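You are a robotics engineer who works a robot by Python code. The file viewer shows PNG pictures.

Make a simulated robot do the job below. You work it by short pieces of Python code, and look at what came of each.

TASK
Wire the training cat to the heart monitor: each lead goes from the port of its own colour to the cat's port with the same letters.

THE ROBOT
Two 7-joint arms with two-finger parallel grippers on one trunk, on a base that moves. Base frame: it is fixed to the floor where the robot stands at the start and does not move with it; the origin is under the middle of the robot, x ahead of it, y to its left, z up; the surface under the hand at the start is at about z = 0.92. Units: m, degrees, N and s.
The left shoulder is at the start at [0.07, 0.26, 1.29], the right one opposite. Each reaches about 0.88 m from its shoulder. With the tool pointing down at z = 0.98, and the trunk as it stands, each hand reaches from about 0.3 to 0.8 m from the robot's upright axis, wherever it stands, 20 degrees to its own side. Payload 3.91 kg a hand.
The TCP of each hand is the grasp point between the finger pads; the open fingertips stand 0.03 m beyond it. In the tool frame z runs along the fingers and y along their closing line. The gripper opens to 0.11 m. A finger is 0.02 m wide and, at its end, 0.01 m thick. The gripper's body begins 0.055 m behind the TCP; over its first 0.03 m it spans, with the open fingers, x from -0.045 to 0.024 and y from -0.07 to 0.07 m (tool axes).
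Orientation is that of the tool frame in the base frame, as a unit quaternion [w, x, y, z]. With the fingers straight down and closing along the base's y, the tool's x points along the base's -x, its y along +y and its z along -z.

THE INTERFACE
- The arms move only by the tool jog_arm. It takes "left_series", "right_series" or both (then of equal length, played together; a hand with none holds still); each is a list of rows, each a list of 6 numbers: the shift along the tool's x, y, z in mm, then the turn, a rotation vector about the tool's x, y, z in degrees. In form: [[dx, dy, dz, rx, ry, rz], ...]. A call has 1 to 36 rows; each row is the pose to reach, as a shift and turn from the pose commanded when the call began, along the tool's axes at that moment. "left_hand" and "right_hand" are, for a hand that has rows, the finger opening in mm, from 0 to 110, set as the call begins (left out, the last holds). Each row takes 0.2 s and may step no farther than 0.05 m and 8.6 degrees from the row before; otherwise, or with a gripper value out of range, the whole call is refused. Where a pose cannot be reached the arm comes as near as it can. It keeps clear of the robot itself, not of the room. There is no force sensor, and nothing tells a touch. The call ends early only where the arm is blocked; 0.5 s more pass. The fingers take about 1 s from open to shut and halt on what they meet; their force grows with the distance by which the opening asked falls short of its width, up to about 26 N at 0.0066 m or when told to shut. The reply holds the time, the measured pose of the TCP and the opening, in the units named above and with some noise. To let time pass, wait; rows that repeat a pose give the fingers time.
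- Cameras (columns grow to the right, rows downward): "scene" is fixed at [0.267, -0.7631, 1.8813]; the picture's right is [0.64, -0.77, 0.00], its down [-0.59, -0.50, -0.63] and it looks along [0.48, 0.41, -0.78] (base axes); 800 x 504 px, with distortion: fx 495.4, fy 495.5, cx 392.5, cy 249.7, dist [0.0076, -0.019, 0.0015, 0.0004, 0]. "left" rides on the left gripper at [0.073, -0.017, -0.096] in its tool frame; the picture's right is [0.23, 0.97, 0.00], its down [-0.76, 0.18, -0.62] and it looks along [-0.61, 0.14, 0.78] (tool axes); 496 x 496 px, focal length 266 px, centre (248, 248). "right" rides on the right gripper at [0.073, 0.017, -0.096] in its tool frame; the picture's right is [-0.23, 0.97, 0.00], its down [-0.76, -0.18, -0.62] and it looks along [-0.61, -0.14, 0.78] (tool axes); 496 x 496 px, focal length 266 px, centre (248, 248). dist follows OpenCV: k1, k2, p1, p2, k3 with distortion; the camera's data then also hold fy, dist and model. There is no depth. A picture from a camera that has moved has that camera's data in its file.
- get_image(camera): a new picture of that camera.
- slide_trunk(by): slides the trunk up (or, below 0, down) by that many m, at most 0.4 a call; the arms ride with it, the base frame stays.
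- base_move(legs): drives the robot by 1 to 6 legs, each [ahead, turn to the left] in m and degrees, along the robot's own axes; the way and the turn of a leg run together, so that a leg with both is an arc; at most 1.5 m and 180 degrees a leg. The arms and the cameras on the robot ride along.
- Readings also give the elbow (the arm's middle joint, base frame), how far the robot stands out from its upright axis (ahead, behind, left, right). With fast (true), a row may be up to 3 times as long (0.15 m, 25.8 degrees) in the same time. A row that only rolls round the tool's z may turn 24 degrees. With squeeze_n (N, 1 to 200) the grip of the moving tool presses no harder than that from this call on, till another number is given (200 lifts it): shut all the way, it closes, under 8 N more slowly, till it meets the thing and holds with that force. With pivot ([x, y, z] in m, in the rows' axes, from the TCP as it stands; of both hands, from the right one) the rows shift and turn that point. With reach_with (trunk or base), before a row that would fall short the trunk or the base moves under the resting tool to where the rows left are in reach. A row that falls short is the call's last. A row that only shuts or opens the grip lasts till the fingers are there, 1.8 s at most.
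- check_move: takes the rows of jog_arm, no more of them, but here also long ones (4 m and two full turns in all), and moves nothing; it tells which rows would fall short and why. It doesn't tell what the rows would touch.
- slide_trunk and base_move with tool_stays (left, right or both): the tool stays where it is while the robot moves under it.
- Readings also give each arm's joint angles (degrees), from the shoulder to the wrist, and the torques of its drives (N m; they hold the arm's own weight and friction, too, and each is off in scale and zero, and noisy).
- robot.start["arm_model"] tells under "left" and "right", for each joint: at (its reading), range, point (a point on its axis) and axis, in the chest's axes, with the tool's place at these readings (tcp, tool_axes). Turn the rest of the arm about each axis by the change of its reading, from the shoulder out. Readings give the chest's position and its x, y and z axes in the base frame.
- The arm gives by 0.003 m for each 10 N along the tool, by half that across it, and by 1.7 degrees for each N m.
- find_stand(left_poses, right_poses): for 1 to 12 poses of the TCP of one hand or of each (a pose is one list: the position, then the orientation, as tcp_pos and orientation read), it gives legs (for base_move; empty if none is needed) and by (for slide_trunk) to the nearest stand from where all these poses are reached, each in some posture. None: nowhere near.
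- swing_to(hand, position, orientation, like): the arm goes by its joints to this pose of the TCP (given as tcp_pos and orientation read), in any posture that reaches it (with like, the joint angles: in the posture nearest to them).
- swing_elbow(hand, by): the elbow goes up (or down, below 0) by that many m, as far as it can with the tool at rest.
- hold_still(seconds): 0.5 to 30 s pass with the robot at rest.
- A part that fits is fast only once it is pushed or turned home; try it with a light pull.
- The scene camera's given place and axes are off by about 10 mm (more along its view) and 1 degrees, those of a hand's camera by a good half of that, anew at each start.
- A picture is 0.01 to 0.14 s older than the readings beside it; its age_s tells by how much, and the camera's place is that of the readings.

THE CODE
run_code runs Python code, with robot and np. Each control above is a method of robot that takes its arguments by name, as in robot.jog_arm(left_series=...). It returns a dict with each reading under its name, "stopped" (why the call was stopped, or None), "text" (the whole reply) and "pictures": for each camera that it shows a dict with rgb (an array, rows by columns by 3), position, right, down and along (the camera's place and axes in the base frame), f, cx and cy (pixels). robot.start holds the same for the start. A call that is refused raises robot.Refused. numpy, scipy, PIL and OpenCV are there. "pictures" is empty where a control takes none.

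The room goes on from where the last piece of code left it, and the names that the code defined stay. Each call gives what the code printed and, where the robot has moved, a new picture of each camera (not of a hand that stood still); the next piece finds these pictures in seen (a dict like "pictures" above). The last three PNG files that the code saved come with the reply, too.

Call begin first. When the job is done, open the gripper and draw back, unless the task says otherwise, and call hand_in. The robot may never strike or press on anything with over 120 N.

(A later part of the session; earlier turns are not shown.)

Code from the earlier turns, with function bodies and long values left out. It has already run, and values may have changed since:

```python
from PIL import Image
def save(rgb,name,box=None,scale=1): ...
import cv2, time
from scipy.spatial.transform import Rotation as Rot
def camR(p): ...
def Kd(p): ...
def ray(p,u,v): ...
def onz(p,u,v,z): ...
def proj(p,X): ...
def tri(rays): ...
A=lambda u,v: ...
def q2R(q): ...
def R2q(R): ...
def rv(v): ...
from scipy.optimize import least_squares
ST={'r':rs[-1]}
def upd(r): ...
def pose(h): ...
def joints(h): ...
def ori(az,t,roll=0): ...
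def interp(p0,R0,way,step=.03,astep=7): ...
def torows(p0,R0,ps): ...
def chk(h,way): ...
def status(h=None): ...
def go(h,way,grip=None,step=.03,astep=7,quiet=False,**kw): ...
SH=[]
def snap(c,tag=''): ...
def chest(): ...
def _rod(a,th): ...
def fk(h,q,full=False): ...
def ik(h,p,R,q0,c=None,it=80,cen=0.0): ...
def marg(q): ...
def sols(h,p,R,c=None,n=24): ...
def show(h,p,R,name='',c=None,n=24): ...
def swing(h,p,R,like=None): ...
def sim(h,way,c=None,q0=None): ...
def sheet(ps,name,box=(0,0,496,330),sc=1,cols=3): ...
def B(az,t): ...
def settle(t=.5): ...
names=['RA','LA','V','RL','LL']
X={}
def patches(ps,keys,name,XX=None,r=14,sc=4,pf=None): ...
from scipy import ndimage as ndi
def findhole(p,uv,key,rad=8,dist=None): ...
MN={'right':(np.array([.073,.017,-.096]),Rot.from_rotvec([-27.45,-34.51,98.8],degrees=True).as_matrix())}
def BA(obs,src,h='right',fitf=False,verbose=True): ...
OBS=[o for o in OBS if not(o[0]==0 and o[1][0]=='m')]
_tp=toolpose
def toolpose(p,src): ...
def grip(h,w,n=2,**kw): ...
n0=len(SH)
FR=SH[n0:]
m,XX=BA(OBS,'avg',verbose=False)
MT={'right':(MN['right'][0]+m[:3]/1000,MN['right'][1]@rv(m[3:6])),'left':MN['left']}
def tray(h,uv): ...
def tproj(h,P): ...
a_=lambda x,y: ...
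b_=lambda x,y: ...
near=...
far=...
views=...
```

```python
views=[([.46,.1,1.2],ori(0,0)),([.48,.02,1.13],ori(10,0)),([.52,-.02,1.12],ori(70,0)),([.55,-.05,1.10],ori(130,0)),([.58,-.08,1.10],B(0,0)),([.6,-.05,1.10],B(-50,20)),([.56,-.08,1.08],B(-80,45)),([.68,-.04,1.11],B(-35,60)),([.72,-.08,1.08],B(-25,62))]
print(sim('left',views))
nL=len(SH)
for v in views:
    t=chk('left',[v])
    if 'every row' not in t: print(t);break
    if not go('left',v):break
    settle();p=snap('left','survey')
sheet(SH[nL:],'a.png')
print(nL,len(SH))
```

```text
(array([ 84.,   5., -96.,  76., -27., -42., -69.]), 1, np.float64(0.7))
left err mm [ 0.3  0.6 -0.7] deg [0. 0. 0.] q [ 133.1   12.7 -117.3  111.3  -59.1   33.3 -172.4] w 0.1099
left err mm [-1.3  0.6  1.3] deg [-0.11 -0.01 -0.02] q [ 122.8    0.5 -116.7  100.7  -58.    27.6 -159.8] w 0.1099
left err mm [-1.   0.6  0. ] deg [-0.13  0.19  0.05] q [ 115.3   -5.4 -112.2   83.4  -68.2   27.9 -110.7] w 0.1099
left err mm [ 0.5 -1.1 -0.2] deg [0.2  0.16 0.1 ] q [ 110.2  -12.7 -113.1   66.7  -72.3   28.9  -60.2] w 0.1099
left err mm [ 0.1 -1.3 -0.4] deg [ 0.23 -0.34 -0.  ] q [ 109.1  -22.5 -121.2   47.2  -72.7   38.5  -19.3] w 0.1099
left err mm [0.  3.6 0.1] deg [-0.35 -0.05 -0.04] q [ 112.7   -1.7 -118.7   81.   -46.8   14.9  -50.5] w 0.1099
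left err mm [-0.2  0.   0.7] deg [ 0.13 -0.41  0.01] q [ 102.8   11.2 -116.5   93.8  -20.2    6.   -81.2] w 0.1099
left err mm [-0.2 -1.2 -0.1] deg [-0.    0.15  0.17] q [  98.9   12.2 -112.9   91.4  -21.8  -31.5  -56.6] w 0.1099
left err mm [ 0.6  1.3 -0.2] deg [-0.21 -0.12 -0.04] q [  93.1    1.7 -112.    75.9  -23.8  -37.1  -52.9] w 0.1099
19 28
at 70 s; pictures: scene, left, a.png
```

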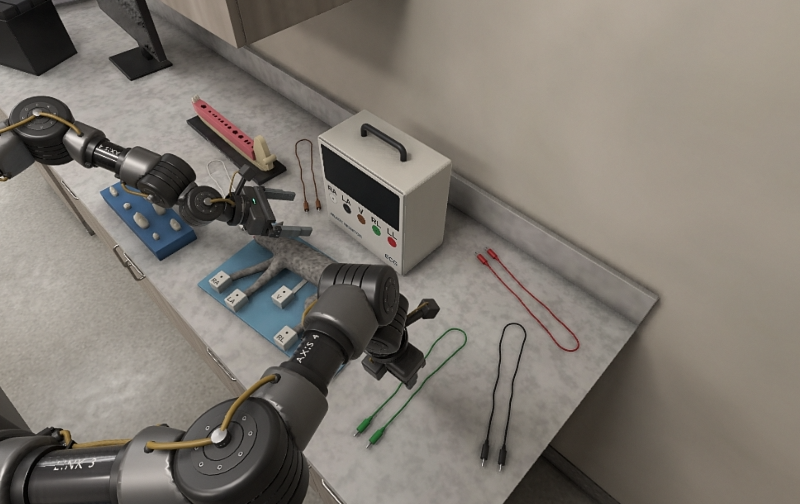

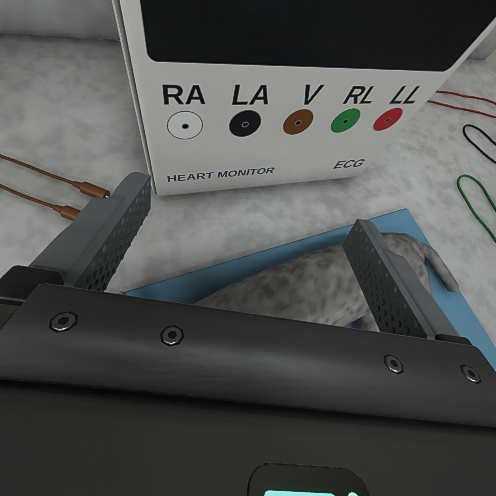

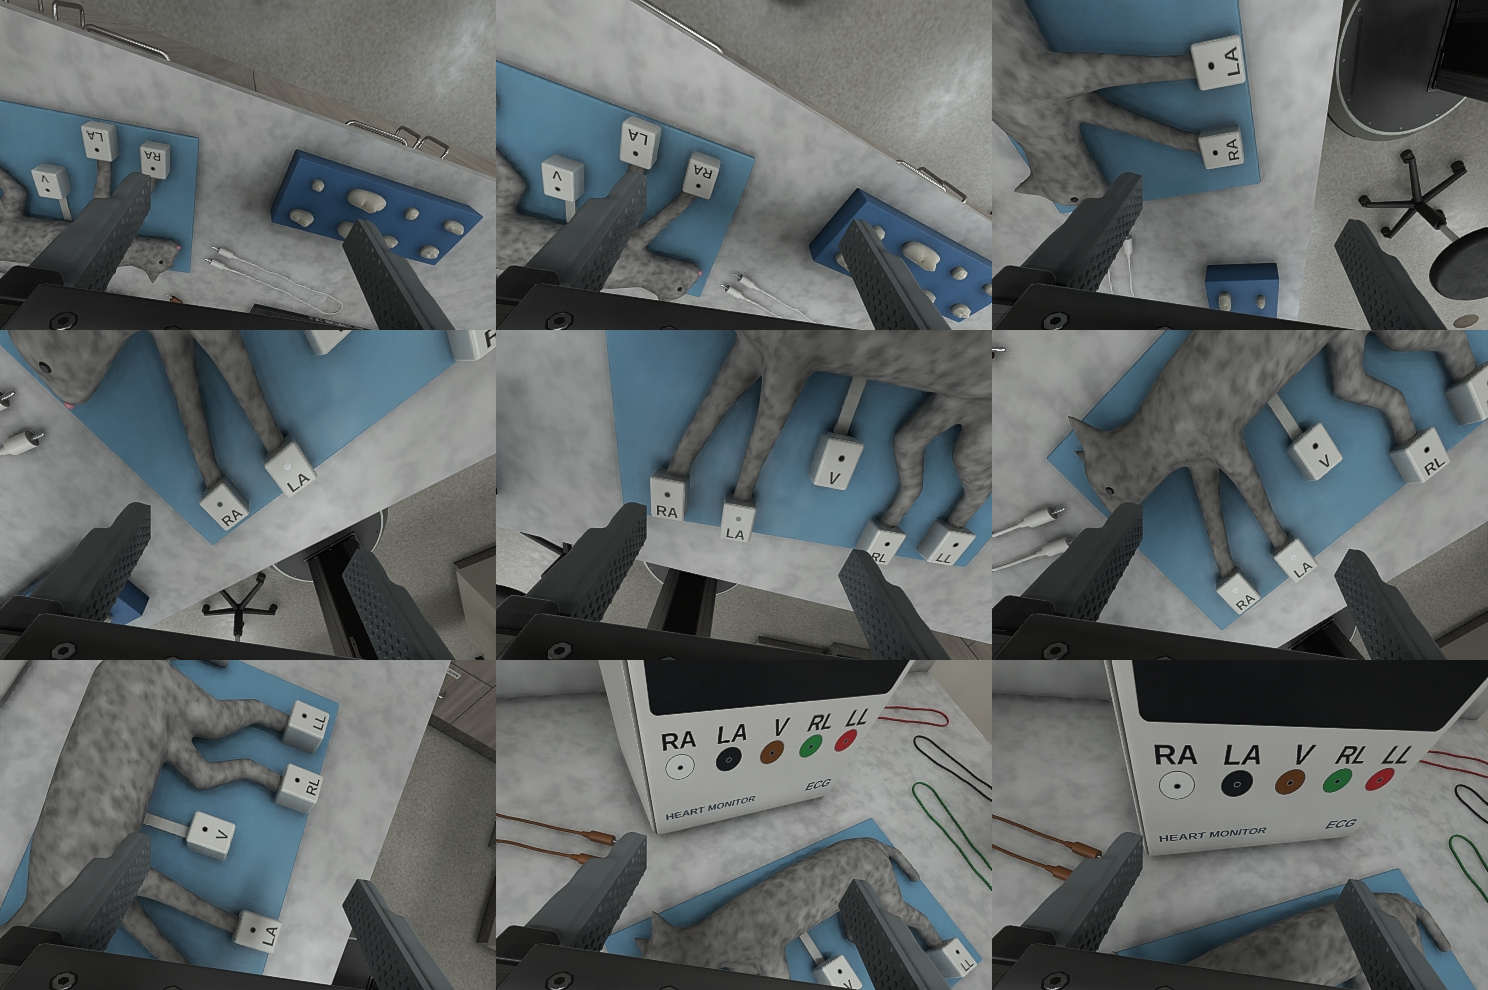

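```python
visL={19:'cRA cLA cV',20:'cRA cLA cV',21:'cRA cLA',22:'cRA',23:'cRA cLA cV cRL cLL',24:'cRA cV cRL',25:'cLA cV cRL cLL',26:'mRA mLA mV mRL mLL cV',27:'mRA mLA mV mRL mLL'}
hand={19:[(153,168),(97,150),(47,185)],20:[(203,184),(142,153),(62,186)],21:[(223,152),(219,66)],22:[(219,174)],23:[(171,164),(242,188),(345,128),(391,214),(460,215)],24:[(242,257),(323,116),(434,118)],25:[(253,269),(205,169),(297,120),(304,56)],26:[(184,107),(233,100),(276,93),(315,87),(350,81),(340,301)],27:[(185,126),(245,124),(298,123),(346,121),(388,119)]}
OBL=[]
for i,l in visL.items():
    for k,u0 in zip(l.split(),hand[i]):
        uv,d=findhole(SH[i],u0,k,rad=2.5);OBL.append((i,k,uv))
        print(i,k,(uv-u0).round(1),(uv-proj(SH[i],X[k])).round(1),round(d),end=' | ')
    print()
def BA2(obs,sp=.5,sa=.08,spx=.25,X0=None):
    keys=sorted({o[1] for o in obs});vs=sorted({o[0] for o in obs});TP={i:toolpose(SH[i],'avg3') for i in vs}
    nk=len(keys);X0=X0 or X
    def res(x):
        Xs=x[12:12+3*nk].reshape(-1,3)/1000;D=x[12+3*nk:].reshape(-1,6);out=[]
        C={}
        for j,i in enumerate(vs):
            h=SH[i]['cam'];mm=x[:6] if h=='right' else x[6:12]
            T,R=TP[i];R=_rv(D[j,3:])@R;T=T+D[j,:3]/1000
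            C[i]=(T+R@(MN[h][0]+mm[:3]/1000),R@MN[h][1]@_rv(mm[3:]))
        for i,k,uv in obs:
            c=C[i][1].T@(Xs[keys.index(k)]-C[i][0]);out.append((266.3*c[:2]/c[2]+247.5-uv)/spx)
        M=np.array([Xs[keys.index('m'+n)] for n in names])*1000;Cc=np.array([Xs[keys.index('c'+n)] for n in names])*1000
        return np.r_[np.ravel(out),(D/np.array([sp]*3+[sa]*3)).ravel(),np.diff(M,2,axis=0).ravel()/.05,np.diff(M[:,2])/.05,np.diff(Cc[:,2])/.1,x[:3]/6,x[6:9]/6]
    o=least_squares(res,np.r_[np.zeros(12),np.concatenate([X0[k]*1000 for k in keys]),np.zeros(6*len(vs))],loss='soft_l1')
    e=o.fun[:2*len(obs)].reshape(-1,2)*spx;sd=np.sqrt(np.diag(np.linalg.inv(o.jac.T@o.jac)))
    print('rms px',np.sqrt((e**2).mean()),'worst',[(obs[j][0],obs[j][1],e[j].round(1)) for j in np.argsort(-abs(e).max(1))[:4]])
    print('mounts',o.x[:6],o.x[6:12],'\nsd',sd[:12]);D=o.x[12+3*nk:].reshape(-1,6);print('pose dev',D.std(0))
    for h,mm in(('right',o.x[:6]),('left',o.x[6:12])):MT[h]=(MN[h][0]+mm[:3]/1000,MN[h][1]@_rv(mm[3:]))
    return {k:o.x[12+3*j:15+3*j]/1000 for j,k in enumerate(keys)}
def _rv(v): return cv2.Rodrigues(np.radians(np.array(v,float)))[0]
XX=BA2(OBS+OBL);X.update(XX)
for k in X:print(k,X[k])
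for l in(near,far):
    P,e=tri([(tray('right',uv)[0]-np.array([0,y,0]),tray('right',uv)[1]) for y,uv in l]);print(P,np.array(e)*1000)
```

```text
19 cRA [-0.6  0.2] [3.5 0.4] 77 | 19 cLA [-0.5 -0.5] [4.4 0.2] 75 | 19 cV [-2.9 -6.3] [  0.9 -10.5] 3 | 
20 cRA [-1.1  1.4] [3.6 1.1] 82 | 20 cLA [-2.9  0.1] [4.6 0.8] 77 | 20 cV [-0.8  2.6] [4.2 1.2] 82 | 
21 cRA [-0.2  0.4] [3.5 0.6] 88 | 21 cLA [-0.2 -0.5] [4.5 1.2] 67 | 
22 cRA [0.4 0. ] [4. 1.] 66 | 
23 cRA [-0.1  0.3] [4.3 1.9] 69 | 23 cLA [-0.   0.7] [3.5 1.3] 40 | 23 cV [0.1 0.1] [3.9 1.7] 77 | 23 cRL [-0.2 -0.3] [3.1 0.3] 110 | 23 cLL [-0.7 -0.5] [2.9 0.4] 97 | 
24 cRA [1. 3.] [3.7 0. ] 3 | 24 cV [-0.1 -0.4] [3.7 0.7] 88 | 24 cRL [0.4 1.4] [3.3 0.2] 85 | 
25 cLA [-0.4  0.6] [4.3 0.6] 72 | 25 cV [-0.5 -0.2] [4.  0.7] 112 | 25 cRL [-0.1 -0.3] [2.9 0.5] 111 | 25 cLL [-0.  -0.6] [2.7 0.6] 96 | 
26 mRA [-0.1  0.3] [5.8 0.9] 105 | 26 mLA [-0.5 -0.5] [7.4 0.6] 21 | 26 mV [-0.3 -0.5] [4.9 0.2] 42 | 26 mRL [-0.6 -0.8] [ 4.8 -0.2] 44 | 26 mLL [-0.7 -0.4] [ 4.6 -0.5] 38 | 26 cV [-2.1 -2.6] [ -0.4 -12.4] 4 | 
27 mRA [-0.1 -0.1] [5.9 0.4] 96 | 27 mLA [-0.2  0.1] [7.6 0.5] 19 | 27 mV [-0.2 -0.6] [ 5.1 -0.3] 44 | 27 mRL [-1.1  0. ] [ 4.9 -0.5] 46 | 27 mLL [-0.8  0.7] [ 4.9 -1. ] 41 | 
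rms px 1.208573224839823 worst [(26, 'cV', array([ 2.5, 10.9])), (19, 'cV', array([ 2.7, 10.7])), (12, 'mLA', array([2.5, 1.8])), (19, 'cLA', array([-0.2, -0.3]))]
mounts [ 2.5824 -1.3567 -7.7931 -0.3578  0.0498  0.0336] [ 2.6874 -5.1508 -0.4924 -0.4758 -0.0035 -0.0937] 
sd [0.5805 0.468  0.6874 0.109  0.077  0.0832 0.8195 0.6578 0.6807 0.1686 0.1051 0.0888]
pose dev [0.3486 0.365  0.3623 0.0291 0.0262 0.0249]
mRA [ 0.8506 -0.0782  1.0261]
mLA [ 0.8469 -0.1281  1.0261]
mV [ 0.8432 -0.1781  1.0261]
mRL [ 0.8395 -0.228   1.0261]
mLL [ 0.8358 -0.278   1.0261]
cRA [ 0.5484 -0.0099  0.9585]
cLA [ 0.5394 -0.0785  0.9585]
cV [ 0.613  -0.1515  0.9585]
cRL [ 0.5463 -0.2348  0.9585]
cLL [ 0.5615 -0.3044  0.9584]
[0.0119 0.0007 0.0241] [0.1067 0.4446 0.232  0.6008 0.2229 0.5752 0.576  0.7923 0.669  0.9363]
[-0.0072  0.0004  0.0254] [0.369  0.1413 0.29   0.136  0.2506 0.6486]
at 70 s; pictures: none, as the robot has not moved
```

```python
ALL=[o for o in OBS+OBL if (o[0],o[1]) not in[(19,'cV'),(26,'cV'),(24,'cRA'),(12,'mLA')]]
X.update(BA2(ALL))
for k in X:print(k,X[k])
def cal(p):
    "picture with calibrated camera pose"
    if p['cam']=='scene':return p
    T,R=toolpose(p,'avg3');t,Rm=MT[p['cam']];Rc=R@Rm
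    q=dict(p);q.update(position=T+R@t,right=Rc[:,0],down=Rc[:,1],along=Rc[:,2],cx=247.5,cy=247.5,T=T,R=R);return q
def ortho(p,x0,x1,y0,y1,z,res=.001):
    "top view: up=+x, right=-y"
    xs=np.arange(x1,x0,-res);ys=np.arange(y1,y0,-res);G=np.stack(np.meshgrid(xs,ys,indexing='ij'),-1).reshape(-1,2);G=np.c_[G,np.full(len(G),z)]
    c=(G-p['position'])@camR(p)
    uv=(proj(p,G) if 'dist' in p else p['f']*c[:,:2]/c[:,2:]+[p['cx'],p['cy']]).reshape(len(xs),len(ys),2).astype(np.float32);uv[(c[:,2]<=0).reshape(len(xs),len(ys))]=-9
    return cv2.remap(p['rgb'],uv[...,0],uv[...,1],cv2.INTER_CUBIC)
def hp(a): g=a.astype(np.float32).mean(2);return ndi.gaussian_filter(g,1.2)-ndi.gaussian_filter(g,10)
def planez(i,j,box,zs=np.arange(.91,.94,.001)):
    sc=[]
    for z in zs:
        a=hp(ortho(cal(SH[i]),*box,z));b=hp(ortho(cal(SH[j]),*box,z));sc.append((a*b).sum()/np.sqrt((a*a).sum()*(b*b).sum()+1e-9))
    sc=np.array(sc);k=np.argmax(sc);return round(zs[k],4),round(float(sc[k]),2)
for i,j,box in[(1,3,(.44,.5,-.33,-.2)),(2,6,(.45,.5,-.25,-.12)),(2,4,(.44,.5,-.28,-.12)),(1,18,(.55,.65,-.47,-.39)),(0,18,(.55,.75,-.47,-.39)),(20,22,(.45,.51,-.12,.02)),(19,23,(.46,.51,-.12,.02)),(1,5,(.45,.5,-.3,-.15))]:
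    print(i,j,planez(i,j,box))
for l in(near,far):
    P,e=tri([(tray('right',uv)[0]-np.array([0,y,0]),tray('right',uv)[1]) for y,uv in l]);print(P)
print('left finger', [tri([(tray('left',uv)[0]-np.array([0,y,0]),tray('left',uv)[1]) for y,uv in l])[0] for l in ([(-.055,(150.5,176.5)),(.055,(358,219))],)])
print('edge',[onz(cal(SH[1]),*uv,.924) for uv in[(0,44),(190,0)]],[onz(cal(SH[21]),*uv,.924) for uv in[(350,0),(308,300)]])
print('monitor',tri([ray(cal(SH[8]),149,189),ray(cal(SH[27]),157,194),ray(cal(SH[26]),163,173)]),tri([ray(cal(SH[8]),346,159),ray(cal(SH[11]),319,185),ray(cal(SH[26]),332,137)]))
Image.fromarray(ortho(cal(SH[18]),.42,.72,-.8,-.3,.93,.0005)).save('a.png')
save(SH[27]['rgb'],'b.png',(40,150,440,310),3.5)
```

```text
rms px 0.04575870917888638 worst [(6, 'cRL', array([-0.1, -0.2])), (8, 'mLA', array([-0. , -0.2])), (0, 'cLL', array([0.1, 0. ])), (1, 'cLA', array([-0.1,  0. ]))]
mounts [ 2.546  -1.3744 -6.6259 -0.427   0.0554  0.0715] [ 1.0043 -4.5286  0.1728 -0.1796 -0.1029 -0.0172] 
sd [0.5554 0.4531 0.6118 0.1055 0.0747 0.079  0.7787 0.5989 0.6122 0.1568 0.0989 0.0836]
pose dev [0.2426 0.2766 0.3185 0.0221 0.0168 0.0129]
mRA [ 0.8514 -0.0781  1.0252]
mLA [ 0.8477 -0.128   1.0252]
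mV [ 0.844  -0.1779  1.0252]
mRL [ 0.8403 -0.2278  1.0252]
mLL [ 0.8366 -0.2777  1.0253]
cRA [ 0.5484 -0.0103  0.9583]
cLA [ 0.5393 -0.0787  0.9582]
cV [ 0.6127 -0.1515  0.9582]
cRL [ 0.5461 -0.2345  0.9582]
cLL [ 0.5612 -0.304   0.9582]
1 3 (np.float64(0.91), 0.13)
2 6 (np.float64(0.92), 0.84)
2 4 (np.float64(0.92), 0.82)
1 18 (np.float64(0.92), 0.39)
0 18 (np.float64(0.924), 0.11)
20 22 (np.float64(0.925), 0.61)
19 23 (np.float64(0.918), 0.36)
1 5 (np.float64(0.92), 0.79)
[0.0117 0.0007 0.0251]
[-0.0073  0.0003  0.0265]
left finger [array([ 0.0108, -0.0002,  0.0267])]
edge [array([ 0.4026, -0.4499,  0.924 ]), array([ 0.4147, -0.2748,  0.924 ])] [array([ 0.4299, -0.1071,  0.924 ]), array([0.4555, 0.2591, 0.924 ])]
monitor (array([ 0.8516, -0.0485,  0.9365]), [0.0006952986847068102, 0.00124154028159013, 0.0008606416350083603]) (array([ 0.8314, -0.3069,  0.9326]), [0.0009764313218010444, 0.0016190499715640994, 0.0019367529695175822])
at 70 s; pictures: a.png, b.png
```

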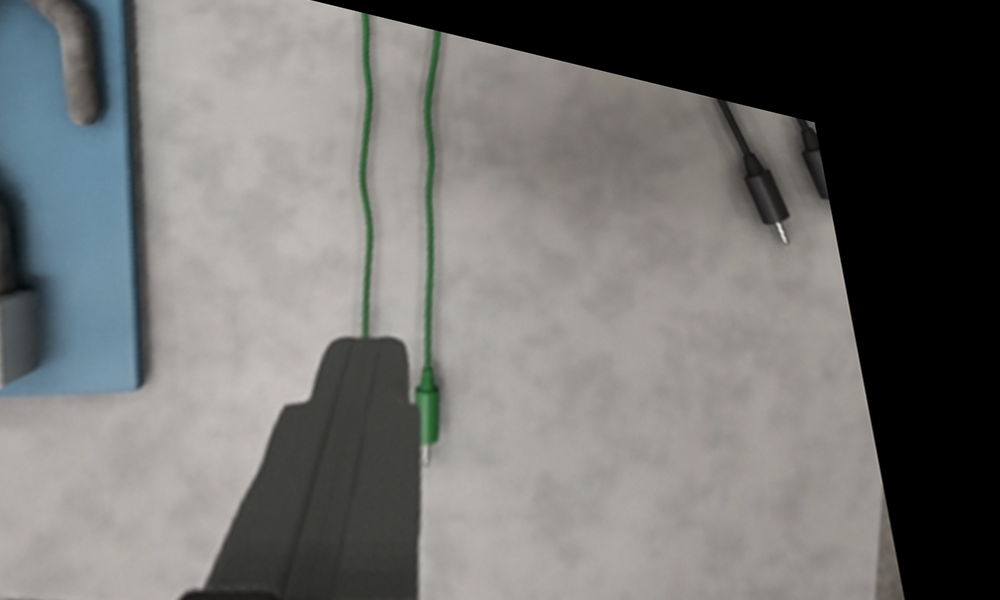

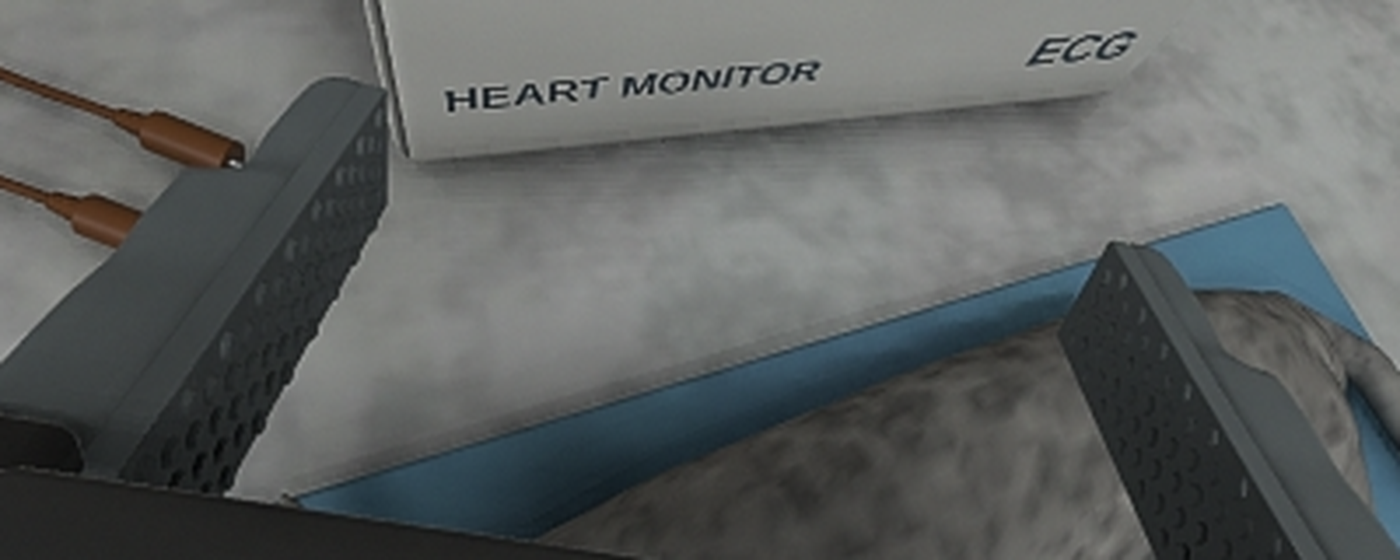

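```python
def fam(h,p,R,c=None,j7s=(-120,0,120)):
    best=None
    for j7 in j7s:
        q,e=ik(h,p,R,[95,40,-110,90,-30,0,j7],c,cen=15,it=60)
        if e<1 and (best is None or marg(q)>marg(best)):best=q
    return best
def row(h,p,f,azs,c=None):
    for az in azs:
        R=f(az);q=fam(h,np.array(p)-R[:,2]*.022,R,c)
        cp=(c or chest())[0]
        print('   az',az,None if q is None else (q.round(0),round(marg(q)),(cp+fk(h,q,True)[2][3]).round(2)))
print('green pick');row('right',[.51,-.49,.926],lambda a:B(a,45),[-30,0,30,60,90,110,130,150,176])
print('black pick');row('right',[.615,-.69,.926],lambda a:B(a,45),[-30,0,30,60,90,110])
print('cat RL');row('right',[.546,-.2345,.976],lambda a:ori(a,45),[-90,-45,0,30,60,90,120])
print('mon RL');row('right',[.822,-.2265,1.025],lambda a:B(a,45),[-4])
print('white');row('left',[.70,.10,.926],lambda a:B(a,45),[-130,-110,-90,-60,-30,0])
print('cat RA');row('left',[.548,-.01,.976],lambda a:ori(a,45),[-120,-90,-60,-30,0])
print('mon V');row('left',[.826,-.177,1.025],lambda a:B(a,45),[-4])
print('mon RA');row('left',[.833,-.077,1.025],lambda a:B(a,45),[-4])
```

```text
green pick
   az -30 (array([ 70.,  69., -96., 118., -50., -61., -28.]), 26, array([ 0.22, -0.6 ,  1.23]))
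   az 0 (array([ 59.,  82., -93., 115., -13., -32., -82.]), 29, array([ 0.14, -0.63,  1.24]))
   az 30 (array([  62.,   83.,  -94.,  102.,  -16.,    3., -106.]), 42, array([ 0.14, -0.63,  1.25]))
   az 60 (array([  75.,   76., -103.,   82.,  -31.,   34., -133.]), 39, array([ 0.19, -0.62,  1.25]))
   az 90 (array([  92.,   57., -136.,   60.,  -33.,   65., -157.]), 11, array([ 0.29, -0.57,  1.27]))
   az 110 None
   az 130 (array([  72.,   39., -145.,   17.,   43.,  110., -120.]), 2, array([ 0.35, -0.48,  1.17]))
   az 150 None
   az 176 None
black pick
   az -30 (array([ 68.,  69., -91.,  73., -27., -24., -66.]), 56, array([ 0.22, -0.6 ,  1.23]))
   az 0 (array([ 67.,  71., -93.,  62., -19.,   9., -92.]), 54, array([ 0.21, -0.61,  1.23]))
   az 30 (array([ 57.,  38.,  72.,  22.,  -5., -83.,  88.]), 20, array([ 0.31, -0.52,  1.15]))
   az 60 None
   az 90 None
   az 110 None
cat RL
   az -90 (array([ 102.,  -11., -144.,   78.,  -83.,   18., -102.]), 1, array([ 0.44, -0.17,  1.34]))
   az -45 (array([ 106.,   -3., -140.,  111.,  -79.,  -21., -110.]), 5, array([ 0.44, -0.22,  1.37]))
   az 0 None
   az 30 (array([ 73.,  58., -92., 123., -35., -36., 103.]), 21, array([ 0.29, -0.56,  1.22]))
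   az 60 (array([ 75.,  60., -92., 110., -35.,  -1.,  74.]), 34, array([ 0.28, -0.57,  1.23]))
   az 90 (array([  85.,   51., -103.,   91.,  -41.,   30.,   48.]), 43, array([ 0.33, -0.54,  1.26]))
   az 120 (array([  93.,   33., -121.,   69.,  -54.,   57.,   14.]), 26, array([ 0.4 , -0.44,  1.29]))
mon RL
   az -4 (array([  89.,   19., -102.,   59.,  -45.,  -25.,  -52.]), 39, array([ 0.44, -0.36,  1.28]))
white
   az -130 None
   az -110 None
   az -90 (array([  82.,   13., -119.,   38.,  -26.,   53., -125.]), 28, array([0.44, 0.32, 1.22]))
   az -60 (array([  76.,   27.,  -97.,   69.,  -30.,    7., -107.]), 50, array([0.41, 0.4 , 1.2 ]))
   az -30 (array([ 72.,  27., -92.,  84., -32., -28., -82.]), 50, array([0.4 , 0.4 , 1.18]))
   az 0 (array([  79.,   15., -101.,   81.,  -49.,  -48.,  -37.]), 35, array([0.44, 0.33, 1.21]))
cat RA
   az -120 (array([  88.,   12., -108.,   67.,  -46.,   44.,   38.]), 35, array([0.45, 0.31, 1.26]))
   az -90 (array([  83.,   24., -100.,   92.,  -35.,   11.,   69.]), 47, array([0.42, 0.39, 1.24]))
   az -60 (array([ 76.,  27., -93., 107., -38., -24.,  94.]), 37, array([0.41, 0.4 , 1.2 ]))
   az -30 (array([ 81.,  15., -98., 112., -57., -52., 141.]), 27, array([0.44, 0.33, 1.23]))
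   az 0 (array([ 102.,  -15., -126.,  104.,  -72.,  -37., -147.]), 8, array([0.43, 0.14, 1.35]))
mon V
   az -4 None
mon RA
   az -4 None
at 70 s; pictures: none, as the robot has not moved
```

```python
n0=len(SH)
for v in [([.50,-.50,1.0],B(-4,0)),([.54,-.48,1.0],B(-4,25)),([.52,-.50,.99],B(50,15))]:
    go('right',v,grip=80);settle();snap('right','green')
ims=[ortho(cal(p),.47,.57,-.535,-.46,.926,.00015) for p in SH[n0:]]
Image.fromarray(np.hstack(ims)).save('a.png');print(n0,ims[0].shape)
```

```text
right err mm [-0.3  2.2 -0.5] deg [-0.12 -0.11 -0.24] q [ 105.4   59.1 -120.5   91.4  -72.5    7.2  -54.3] w 0.0804
right err mm [ 0.5 -1.6  1.1] deg [0.07 0.15 0.02] q [ 103.3   66.8 -118.8  104.9  -53.3  -15.3  -51.5] w 0.0804
right err mm [ 0.5  0.3 -0.3] deg [-0.2  -0.19  0.1 ] q [ 104.8   64.7 -123.4   90.   -56.2   12.2 -113.5] w 0.0804
28 (667, 501, 3)
at 77 s; pictures: scene, right, a.png
```

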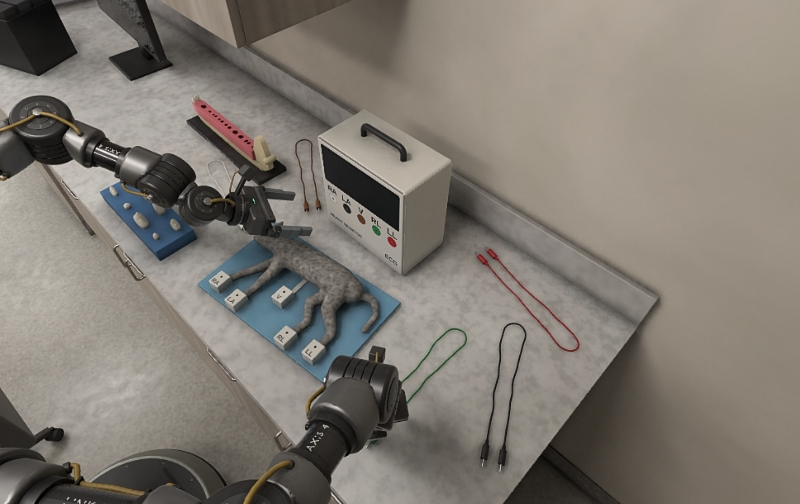

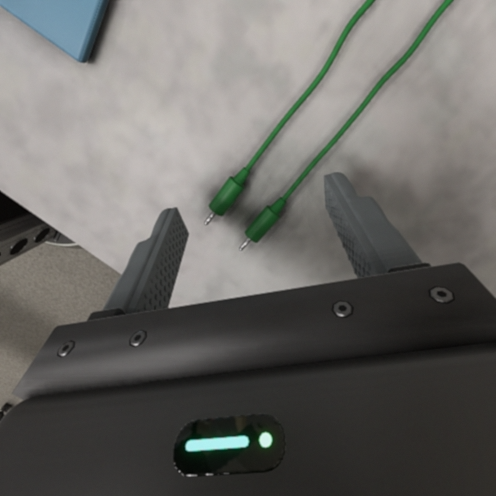

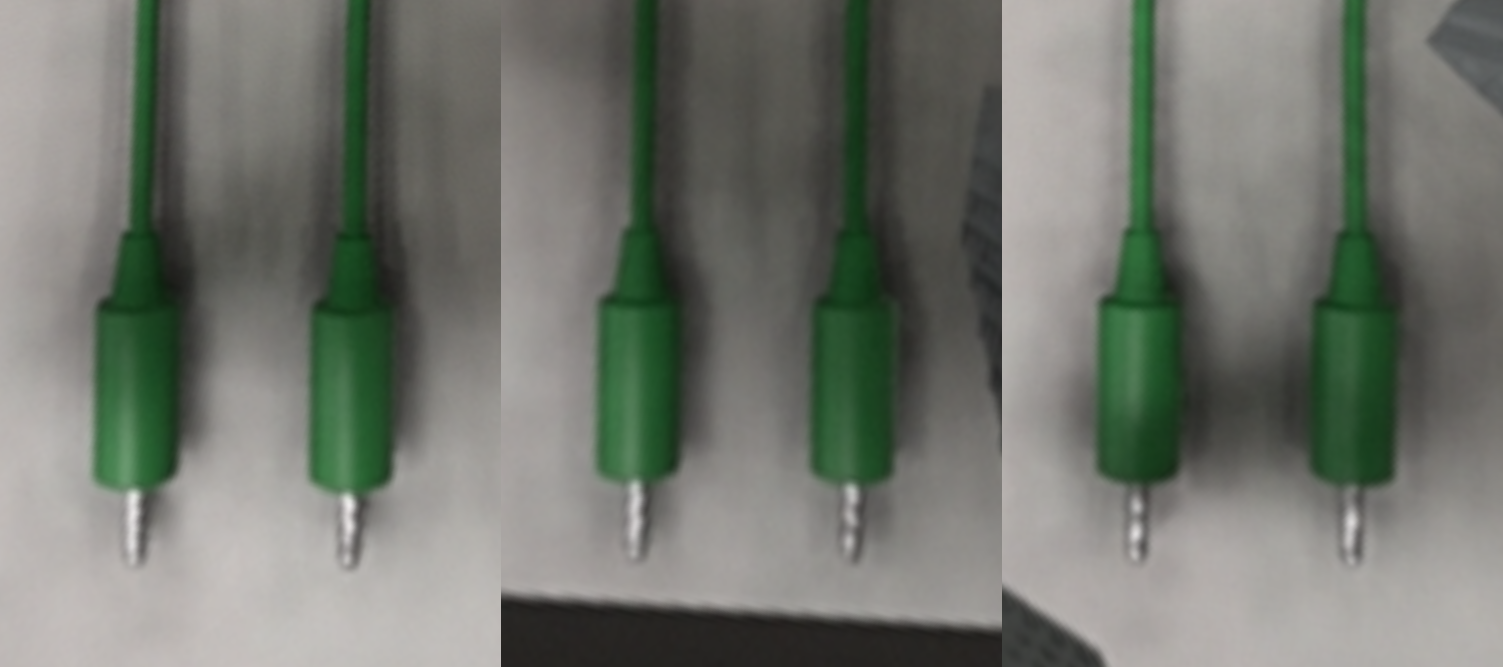

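```python
from scipy.optimize import minimize
RB,LB,RP,LP=.006,.026,.0019,.013
def unit(v): v=np.array(v,float);return v/np.linalg.norm(v)
def pj(p,P):
    c=(np.atleast_2d(P)-p['position'])@camR(p);return p['f']*c[:,:2]/c[:,2:]+247.5
def outline(p,F,d,parts='bfpt'):
    "edge points (3D) and outward offsets of the plug silhouette"
    v=F-p['position'];vp=v-d*(v@d);dist=np.linalg.norm(vp);w=vp/dist;n=np.cross(d,w);P=[];N=[]
    def side(s,r):
        for sg in(-1,1):
            e=sg*n*np.sqrt(1-(r/dist)**2)-w*r/dist;P.append(F+d*s+e*r);N.append(e)
    if 'b' in parts:
        for s_ in np.linspace(-LB+.002,-.002,10):side(s_,RB)
    if 'h' in parts:
        for s_ in np.linspace(-.007,-.0015,4):side(s_,RB)
    if 'r' in parts:
        for s_ in np.linspace(.003,.010,4):side(-LB-s_,.004-s_*.0015/.011)
    if 'f' in parts:
        sg=-1 if v@d>0 else 1
        for a in(-58,-48,-38,-28,28,38,48,58):
            a=np.radians(a);P.append(F+RB*(np.sin(a)*n+sg*np.cos(a)*w));N.append(d)
    if 'e' in parts:
        sg=1 if (v-d*LB)@d>0 else -1
        for a in(-65,-55,55,65):
            a=np.radians(a);P.append(F-d*LB+RB*(np.sin(a)*n+sg*np.cos(a)*w));N.append(-d)
    if 'p' in parts:
        for s_ in np.linspace(.003,.009,5):side(s_,RP)
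    if 't' in parts:
        for a in(-.0005,0,.0005):P.append(F+d*LP+n*a);N.append(d)
    P=np.array(P);N=np.array(N);uv=pj(p,P);nn=pj(p,P+N*1e-4)-uv;return uv,nn/np.linalg.norm(nn,axis=1,keepdims=True)
def grads(p,sg):
    g=p.setdefault('_g',{})
    if sg not in g:
        a=np.sqrt(p['rgb'].astype(np.float32)+10)*20
        g[sg]=[np.stack([ndi.gaussian_filter(a[...,c],sg,order=o) for c in range(3)],-1) for o in((0,1),(1,0))]
    return g[sg]
def samp(a,uv):
    x=np.clip(uv[:,0],0,a.shape[1]-1.001);y=np.clip(uv[:,1],0,a.shape[0]-1.001);i=y.astype(int);j=x.astype(int);fy=(y-i)[:,None];fx=(x-j)[:,None]
    return a[i,j]*(1-fx)*(1-fy)+a[i,j+1]*fx*(1-fy)+a[i+1,j]*(1-fx)*fy+a[i+1,j+1]*fx*fy
def score(p,F,d,sg,parts):
    uv,n=outline(p,F,d,parts);gx,gy=grads(p,sg);g=samp(gx,uv)*n[:,:1]+samp(gy,uv)*n[:,1:]
    return np.sqrt(np.linalg.norm(g,axis=1)+1).mean()
def dirv(az,el=0): az,el=np.radians([az,el]);return np.array([np.cos(az)*np.cos(el),np.sin(az)*np.cos(el),np.sin(el)])
def fit_table(ps,F0,az0,z=.926,rng_=4,da=12,parts='bfeptr'):
    F0=np.array([F0[0],F0[1],z]);mk=lambda x:(F0+np.array([x[0],x[1],0])/1000-.013*dirv(az0)+.013*dirv(az0+x[2]),dirv(az0+x[2]))
    f=lambda x,sg:-sum(score(p,*mk(x),sg,parts) for p in ps)
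    g=[(a,b,c) for a in np.arange(-rng_,rng_+.1,1.33) for b in np.arange(-rng_,rng_+.1,1.33) for c in np.arange(-da,da+1,6)]
    g.sort(key=lambda x:f(x,1.2));best=None
    for x in g[:4]:
        o=minimize(f,x,args=(.8,),method='Nelder-Mead',options=dict(initial_simplex=np.array(x)+np.vstack([np.zeros(3),np.diag([.7,.7,3])]),xatol=.02,fatol=1e-4))
        if best is None or o.fun<best.fun:best=o
    F,d=mk(best.x);return F,az0+best.x[2],-best.fun/len(ps)
def crop(p,c,r=50,sc=6,marks=(),dots=None):
    M=np.array([[1/sc,0,c[0]-r],[0,1/sc,c[1]-r]]);a=cv2.warpAffine(p['rgb'],M,(int(2*r*sc),int(2*r*sc)),flags=cv2.INTER_CUBIC|cv2.WARP_INVERSE_MAP)
    tr=lambda uv:tuple(int(round(x)) for x in (np.array(uv)-c+r)*sc)
    if dots is not None:
        for uv in dots:cv2.circle(a,tr(uv),1,(255,0,255),-1)
    for uv,col in marks:cv2.drawMarker(a,tr(uv),col,cv2.MARKER_CROSS,9,1)
    return a
def ov(p,F,d,r=45,sc=5,marks=(),parts='bfeptr',c=None):
    return crop(p,np.round(pj(p,F-d*.008)[0]) if c is None else np.array(c),r,sc,marks,outline(p,F,d,parts)[0])
def out(ims,name='a.png'): Image.fromarray(np.hstack(ims)).save(name)
ims=[]
for p in SH[28:31]:
    p=cal(p)
    for F0 in([.4987,-.4803],[.498,-.5126]):
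        F,az,sc_=fit_table([p],F0,179);print(F,round(az,1),round(sc_,2))
    ims.append(ov(p,F,dirv(az),sc=5))
out(ims)
```

```text
[ 0.4991 -0.4808  0.926 ] 180.4 5.23
[ 0.4984 -0.5131  0.926 ] 181.1 4.91
[ 0.4997 -0.481   0.926 ] 180.4 5.09
[ 0.4992 -0.5119  0.926 ] 177.8 4.57
[ 0.4994 -0.4807  0.926 ] 180.3 4.79
[ 0.4991 -0.5129  0.926 ] 180.1 4.75
at 77 s; pictures: a.png
```

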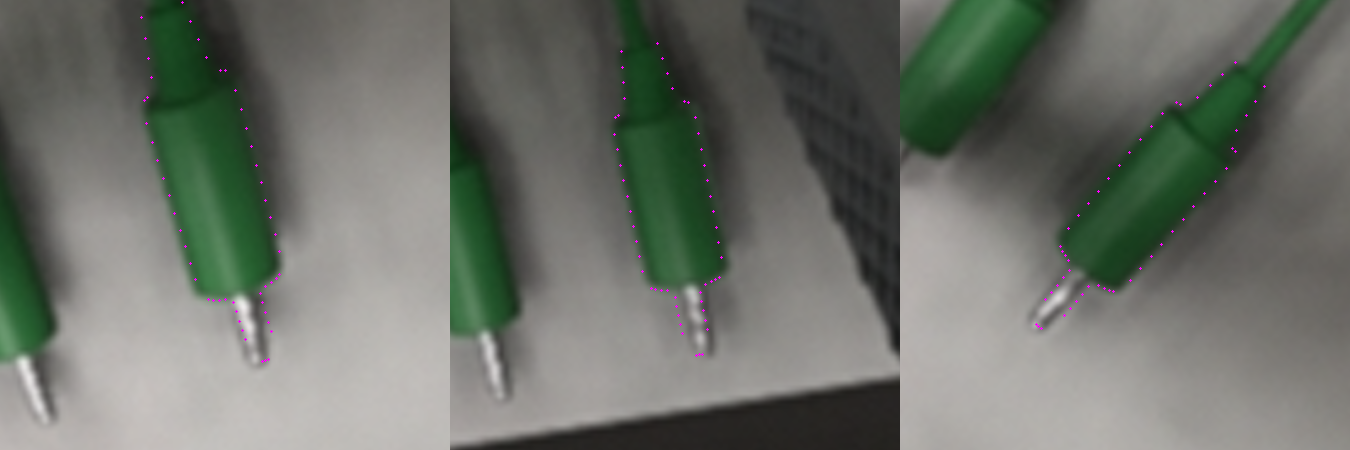

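```python
EST={}
def meas(h):
    st={k:v for k,v in ST['r'].items() if k!='pictures'};p={'st':st,'cam':h};a=_tp(p,'tcp');b=_tp(p,'fk')
    return (a[0]+b[0])/2,Rot.from_matrix([a[1],b[1]]).mean().as_matrix()
def reset(h=None):
    for k in([h] if h else['left','right']):EST[k]=[*meas(k),.6**2]
reset()
def cur(h): return EST[h][0].copy(),EST[h][1].copy()
def go(h,way,grip=None,step=.03,astep=7,quiet=True,contact=False,hold=1,**kw):
    if isinstance(way,tuple): way=[way]
    ps0=cur(h);ps=interp(*ps0,way,step,astep);ps+=[ps[-1]]*hold
    dist=sum(np.linalg.norm(a[0]-b[0]) for a,b in zip([ps0]+ps,ps))
    while ps:
        p0,R0=cur(h);n=min(len(ps),24 if len(ps)>36 else 36)
        while n>1 and max(np.linalg.norm(Rot.from_matrix(R0.T@R).as_rotvec()) for p,R in ps[:n])>2.9: n-=1
        a={h+'_series':torows(p0,R0,ps[:n])}
        if grip is not None:a[h+'_hand']=grip
        r=upd(robot.jog_arm(**a,**kw));EST[h][0],EST[h][1]=ps[n-1][0].copy(),ps[n-1][1].copy();ps=ps[n:]
        if r['stopped']:
            print('STOPPED',r['stopped']);settle();reset(h);status(h);return False
    p,R=meas(h);e=p-EST[h][0];ea=Rot.from_matrix(R@EST[h][1].T).as_rotvec(degrees=True)
    big=np.linalg.norm(e)>.003 or np.linalg.norm(ea)>.8
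    if not quiet or big: print(h,'err mm',(e*1000).round(1),'deg',ea.round(2),'q',joints(h),'w',r[h+'_gripper_width'])
    if not contact and dist>1e-4:
        v=EST[h][2]+(dist*2)**2+.1**2;k=v/(v+.6**2)
        if big:k=.8
        EST[h]=[EST[h][0]+k*e,rv(ea*min(.5,k+.1))@EST[h][1],v*(1-k)]
    return True
def rel(h,dp=(0,0,0),**kw):
    p,R=cur(h);return go(h,(p+np.array(dp),R),**kw)
_snap=snap
def snap(c,tag=''):
    p=_snap(c,tag)
    if c in EST:p['est']=cur(c)
    return p
def cal(p):
    if p['cam']=='scene':return p
    T,R=toolpose(p,'avg3')
    if 'est' in p and np.linalg.norm(p['est'][0]-T)<.002:
        T=(T+p['est'][0])/2;R=Rot.from_matrix([R,R,p['est'][1]]).mean().as_matrix()
    t,Rm=MT[p['cam']];Rc=R@Rm;p.setdefault('_g',{})
    q=dict(p);q.update(position=T+R@t,right=Rc[:,0],down=Rc[:,1],along=Rc[:,2],cx=247.5,cy=247.5,T=T,R=R);return q
def look(h,tag='',wait=.5):
    if wait:settle(wait)
    return cal(snap(h,tag))
PAD={'right':np.array([.002,.0005,.026]),'left':np.array([.001,-.0002,.027])}  # middle of the fingertips' end, tool frame
ZT=.920
def vpose(h,F,az,taz,clear=.0015,back=.013):
    R=B(taz,0);P=np.array([F[0],F[1],ZT+clear])-dirv(az)*back;return P-R@PAD[h],R
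F1,az1=np.array([.4994,-.4808,.926]),179.5
T,R=vpose('right',F1,az1,az1-180)
go('right',(T+[0,0,.025],R),grip=27,quiet=False)
p=look('right');F1,az1,sc_=fit_table([p],F1,az1,rng_=2,da=6,parts='bfer');print(F1,az1,sc_)
T,R=vpose('right',F1,az1,az1-180)
go('right',[(T+[0,0,.015],R),(T,R)],step=.01,quiet=False)
p2=look('right');out([ov(p,F1,dirv(az1),r=60,sc=4),ov(p2,F1,dirv(az1),r=60,sc=4)])
```

```text
right err mm [ 0.2 -0.3 -1.1] deg [ 0.16 -0.   -0.24] q [  99.3   56.3 -118.    89.2  -69.7    5.6  -56.6] w 0.0271
[ 0.4993 -0.4805  0.926 ] 179.16347519092773 5.026897176023374
right err mm [-1.2  0.5  2.8] deg [ 0.03 -0.01  0.19] q [  96.3   55.8 -118.1   88.   -67.2    4.4  -57.2] w 0.0272
at 81 s; pictures: scene, right, a.png
```

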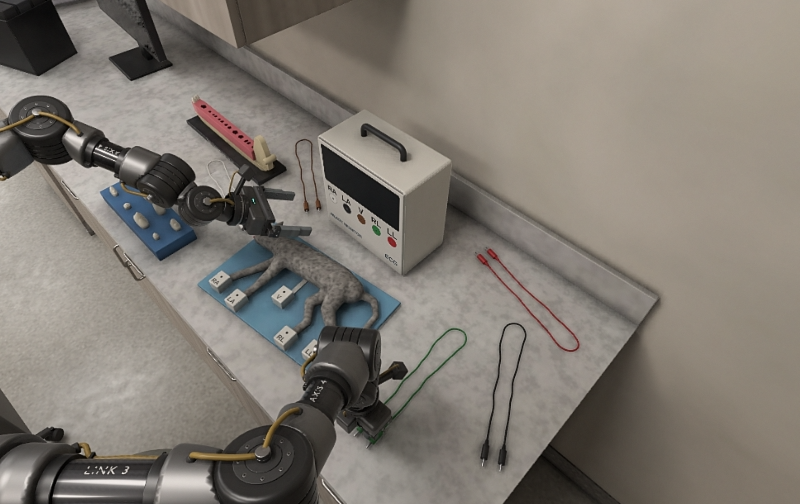

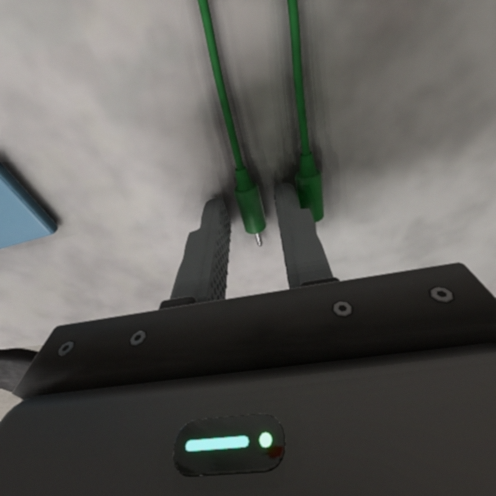

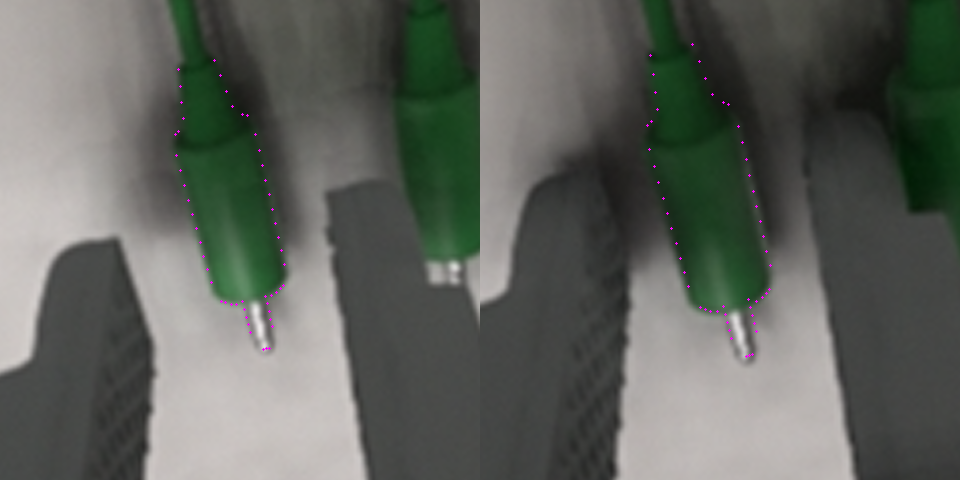

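```python
def rd(h):
    r=ST['r'];print('cmd',cur(h)[0],'tcp',r[h+'_tcp_pos'],'fk',_tp({'st':r,'cam':h},'fk')[0],'tq',r[h+'_joint torques'],'w',r[h+'_gripper_width'])
print(T);rd('right');print([toolpose(p2,k)[0] for k in('tcp','cam','fk')])
for dz in(.002,.002,.002,-.002,-.002,-.002):
    rel('right',(0,0,dz),contact=True);rd('right')
```

```text
[ 0.5103 -0.4802  0.9475]
cmd [ 0.5093 -0.4798  0.9497] tcp [0.5088, -0.4791, 0.9502] fk [ 0.5093 -0.4803  0.9502] tq [15.53, -1.97, 5.69, -1.22, 0.15, -0.01, 0.01] w 0.0272
[array([ 0.5088, -0.4791,  0.9502]), array([ 0.5112, -0.4785,  0.9571]), array([ 0.5093, -0.4803,  0.9502])]
cmd [ 0.5093 -0.4798  0.9517] tcp [0.5088, -0.4792, 0.9502] fk [ 0.5096 -0.4802  0.9506] tq [17.74, -1.39, 6.86, -1.18, -0.25, -0.05, -0.08] w 0.0271
cmd [ 0.5093 -0.4798  0.9537] tcp [0.5084, -0.4799, 0.9508] fk [ 0.509  -0.4803  0.9514] tq [17.93, -1.61, 6.82, -1.43, -0.24, -0.19, 0.02] w 0.0271
cmd [ 0.5093 -0.4798  0.9557] tcp [0.5099, -0.4812, 0.9533] fk [ 0.5088 -0.4808  0.9529] tq [17.61, -1.52, 6.98, -1.24, -0.21, -0.09, 0.01] w 0.0271
right err mm [ 0.4 -1.4 -3. ] deg [0.19 0.1  0.15] q [  96.4   55.9 -118.    88.1  -67.4    4.5  -57.2] w 0.0271
cmd [ 0.5093 -0.4798  0.9537] tcp [0.51, -0.4818, 0.9508] fk [ 0.5093 -0.4807  0.9507] tq [17.39, -2.52, 6.68, -1.48, -0.07, -0.23, -0.03] w 0.0271
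cmd [ 0.5093 -0.4798  0.9517] tcp [0.5082, -0.4811, 0.9511] fk [ 0.5092 -0.4809  0.9502] tq [17.5, -2.53, 6.6, -1.34, -0.06, -0.26, 0.04] w 0.0271
cmd [ 0.5093 -0.4798  0.9497] tcp [0.5082, -0.4808, 0.951] fk [ 0.5086 -0.4811  0.9497] tq [15.0, -2.98, 5.75, -0.91, -0.04, 0.23, -0.01] w 0.0274
at 84 s; pictures: scene
```

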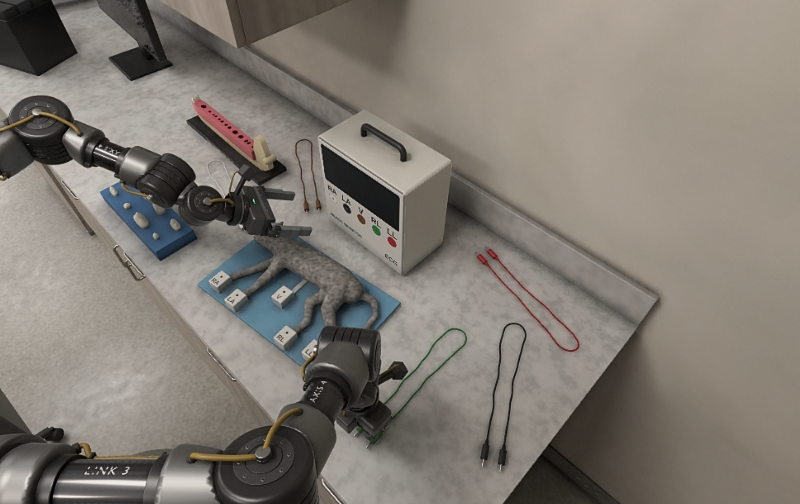

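```python
for l in(near,far):
    f=lambda x:np.ravel([tproj('right',[x[0]/1000,x[1]/1000+y+np.sign(y)*x[3]/1000,x[2]/1000])-uv for y,uv in l]);o=least_squares(f,[0,0,28,0]);print(o.x,abs(o.fun).max())
PAD={'right':np.array([.0003,.0003,.030]),'left':np.array([0,0,.030])}
EST['right'][0]+=np.array([-.0002,-.0008,-.0026])
T,R=vpose('right',F1,az1,az1-180,clear=.001)
go('right',(T,R),quiet=False)
print(grip('right',0,6));rd('right')
T2,R2=T+[0,0,.03],R
way=[(T2,R2),([.54,-.45,.985],B(-45,0)),([.59,-.44,.985],B(-90,0)),([.64,-.44,.985],B(-130,0))]
print(sim('right',way))
go('right',way[:1],step=.015);p=look('right')
go('right',way[1:],step=.02,quiet=False);p2=look('right');rd('right')
out([p['rgb'],p2['rgb']])
```

```text
[10.0746  0.2884 28.4755  0.9786] 1.086676542349494
[-9.1182  0.1933 29.2156  0.9621] 0.41648038228396445
right err mm [ 0.6 -0.4  0.4] deg [ 0.01  0.07 -0.26] q [  96.3   55.5 -117.8   87.4  -67.6    4.6  -56.9] w 0.0271
0.0114
cmd [ 0.512  -0.4804  0.951 ] tcp [0.5131, -0.4812, 0.9508] fk [ 0.5123 -0.4809  0.9514] tq [17.73, -1.86, 6.79, -1.53, -0.13, -0.17, -0.02] w 0.0114
(array([  96.,   32., -124.,   51.,  -69.,   23.,   62.]), 14, np.float64(0.0))
right err mm [ 0.4  1.  -0.7] deg [-0.25  0.12  0.07] q [  93.8   32.  -114.8   47.7  -75.1   17.3   57.2] w 0.0114
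cmd [ 0.6401 -0.4397  0.9848] tcp [0.64, -0.4383, 0.9838] fk [ 0.6404 -0.4388  0.9837] tq [23.77, -0.82, 4.77, -2.55, -0.15, -0.14, -0.01] w 0.0114
at 93 s; pictures: scene, right, a.png
```

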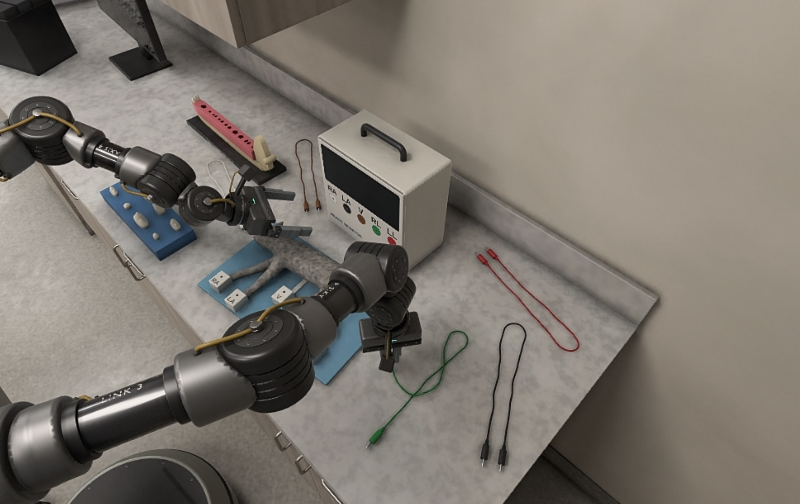

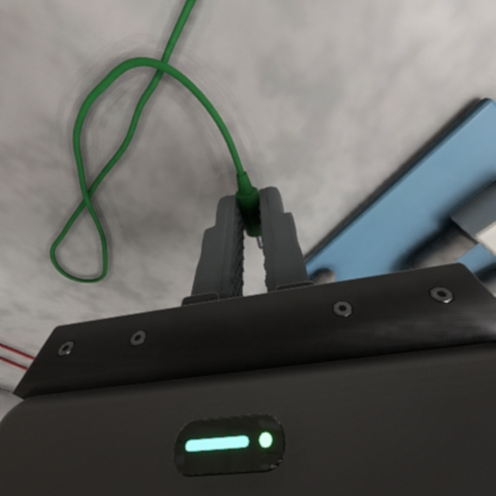

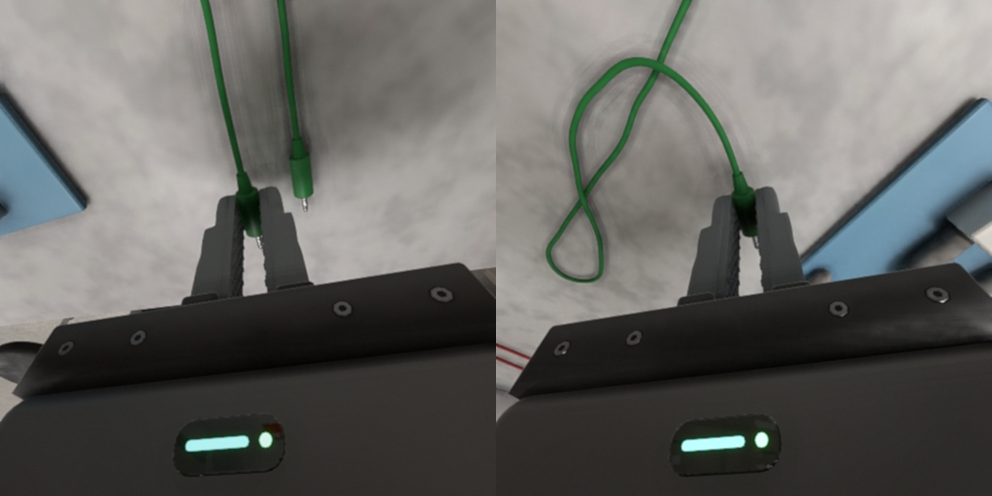

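```python
p_,R_=cur('right');go('right',([p_[0],p_[1],.9512],R_),step=.012,quiet=False);rd('right')
settle(1.0)
grip('right',18,4);grip('right',34,3)
p=look('right')
rel('right',(0,0,.05),step=.015)
p2=look('right')
Fg=np.array([p_[0],p_[1],.926])+dirv(50)*.013
out([p['rgb'],p2['rgb']])
F,az,sc_=fit_table([p2],Fg,50,rng_=5.4,da=30,parts='bfer');print(F,az,sc_);out([ov(p2,F,dirv(az))],'b.png')
```

```text
right err mm [ 1.  -0.1 -0.7] deg [-0.15  0.22 -0.  ] q [  90.    31.  -114.9   44.9  -72.2   17.2   56.6] w 0.0114
cmd [ 0.6404 -0.4397  0.951 ] tcp [0.6416, -0.4401, 0.9504] fk [ 0.6407 -0.4395  0.9506] tq [23.64, -0.01, 4.82, -2.59, -0.12, -0.24, 0.01] w 0.0114
[ 0.6461 -0.4265  0.926 ] 54.97832736319817 5.005526742152763
at 100 s; pictures: scene, right, a.png, b.png
```

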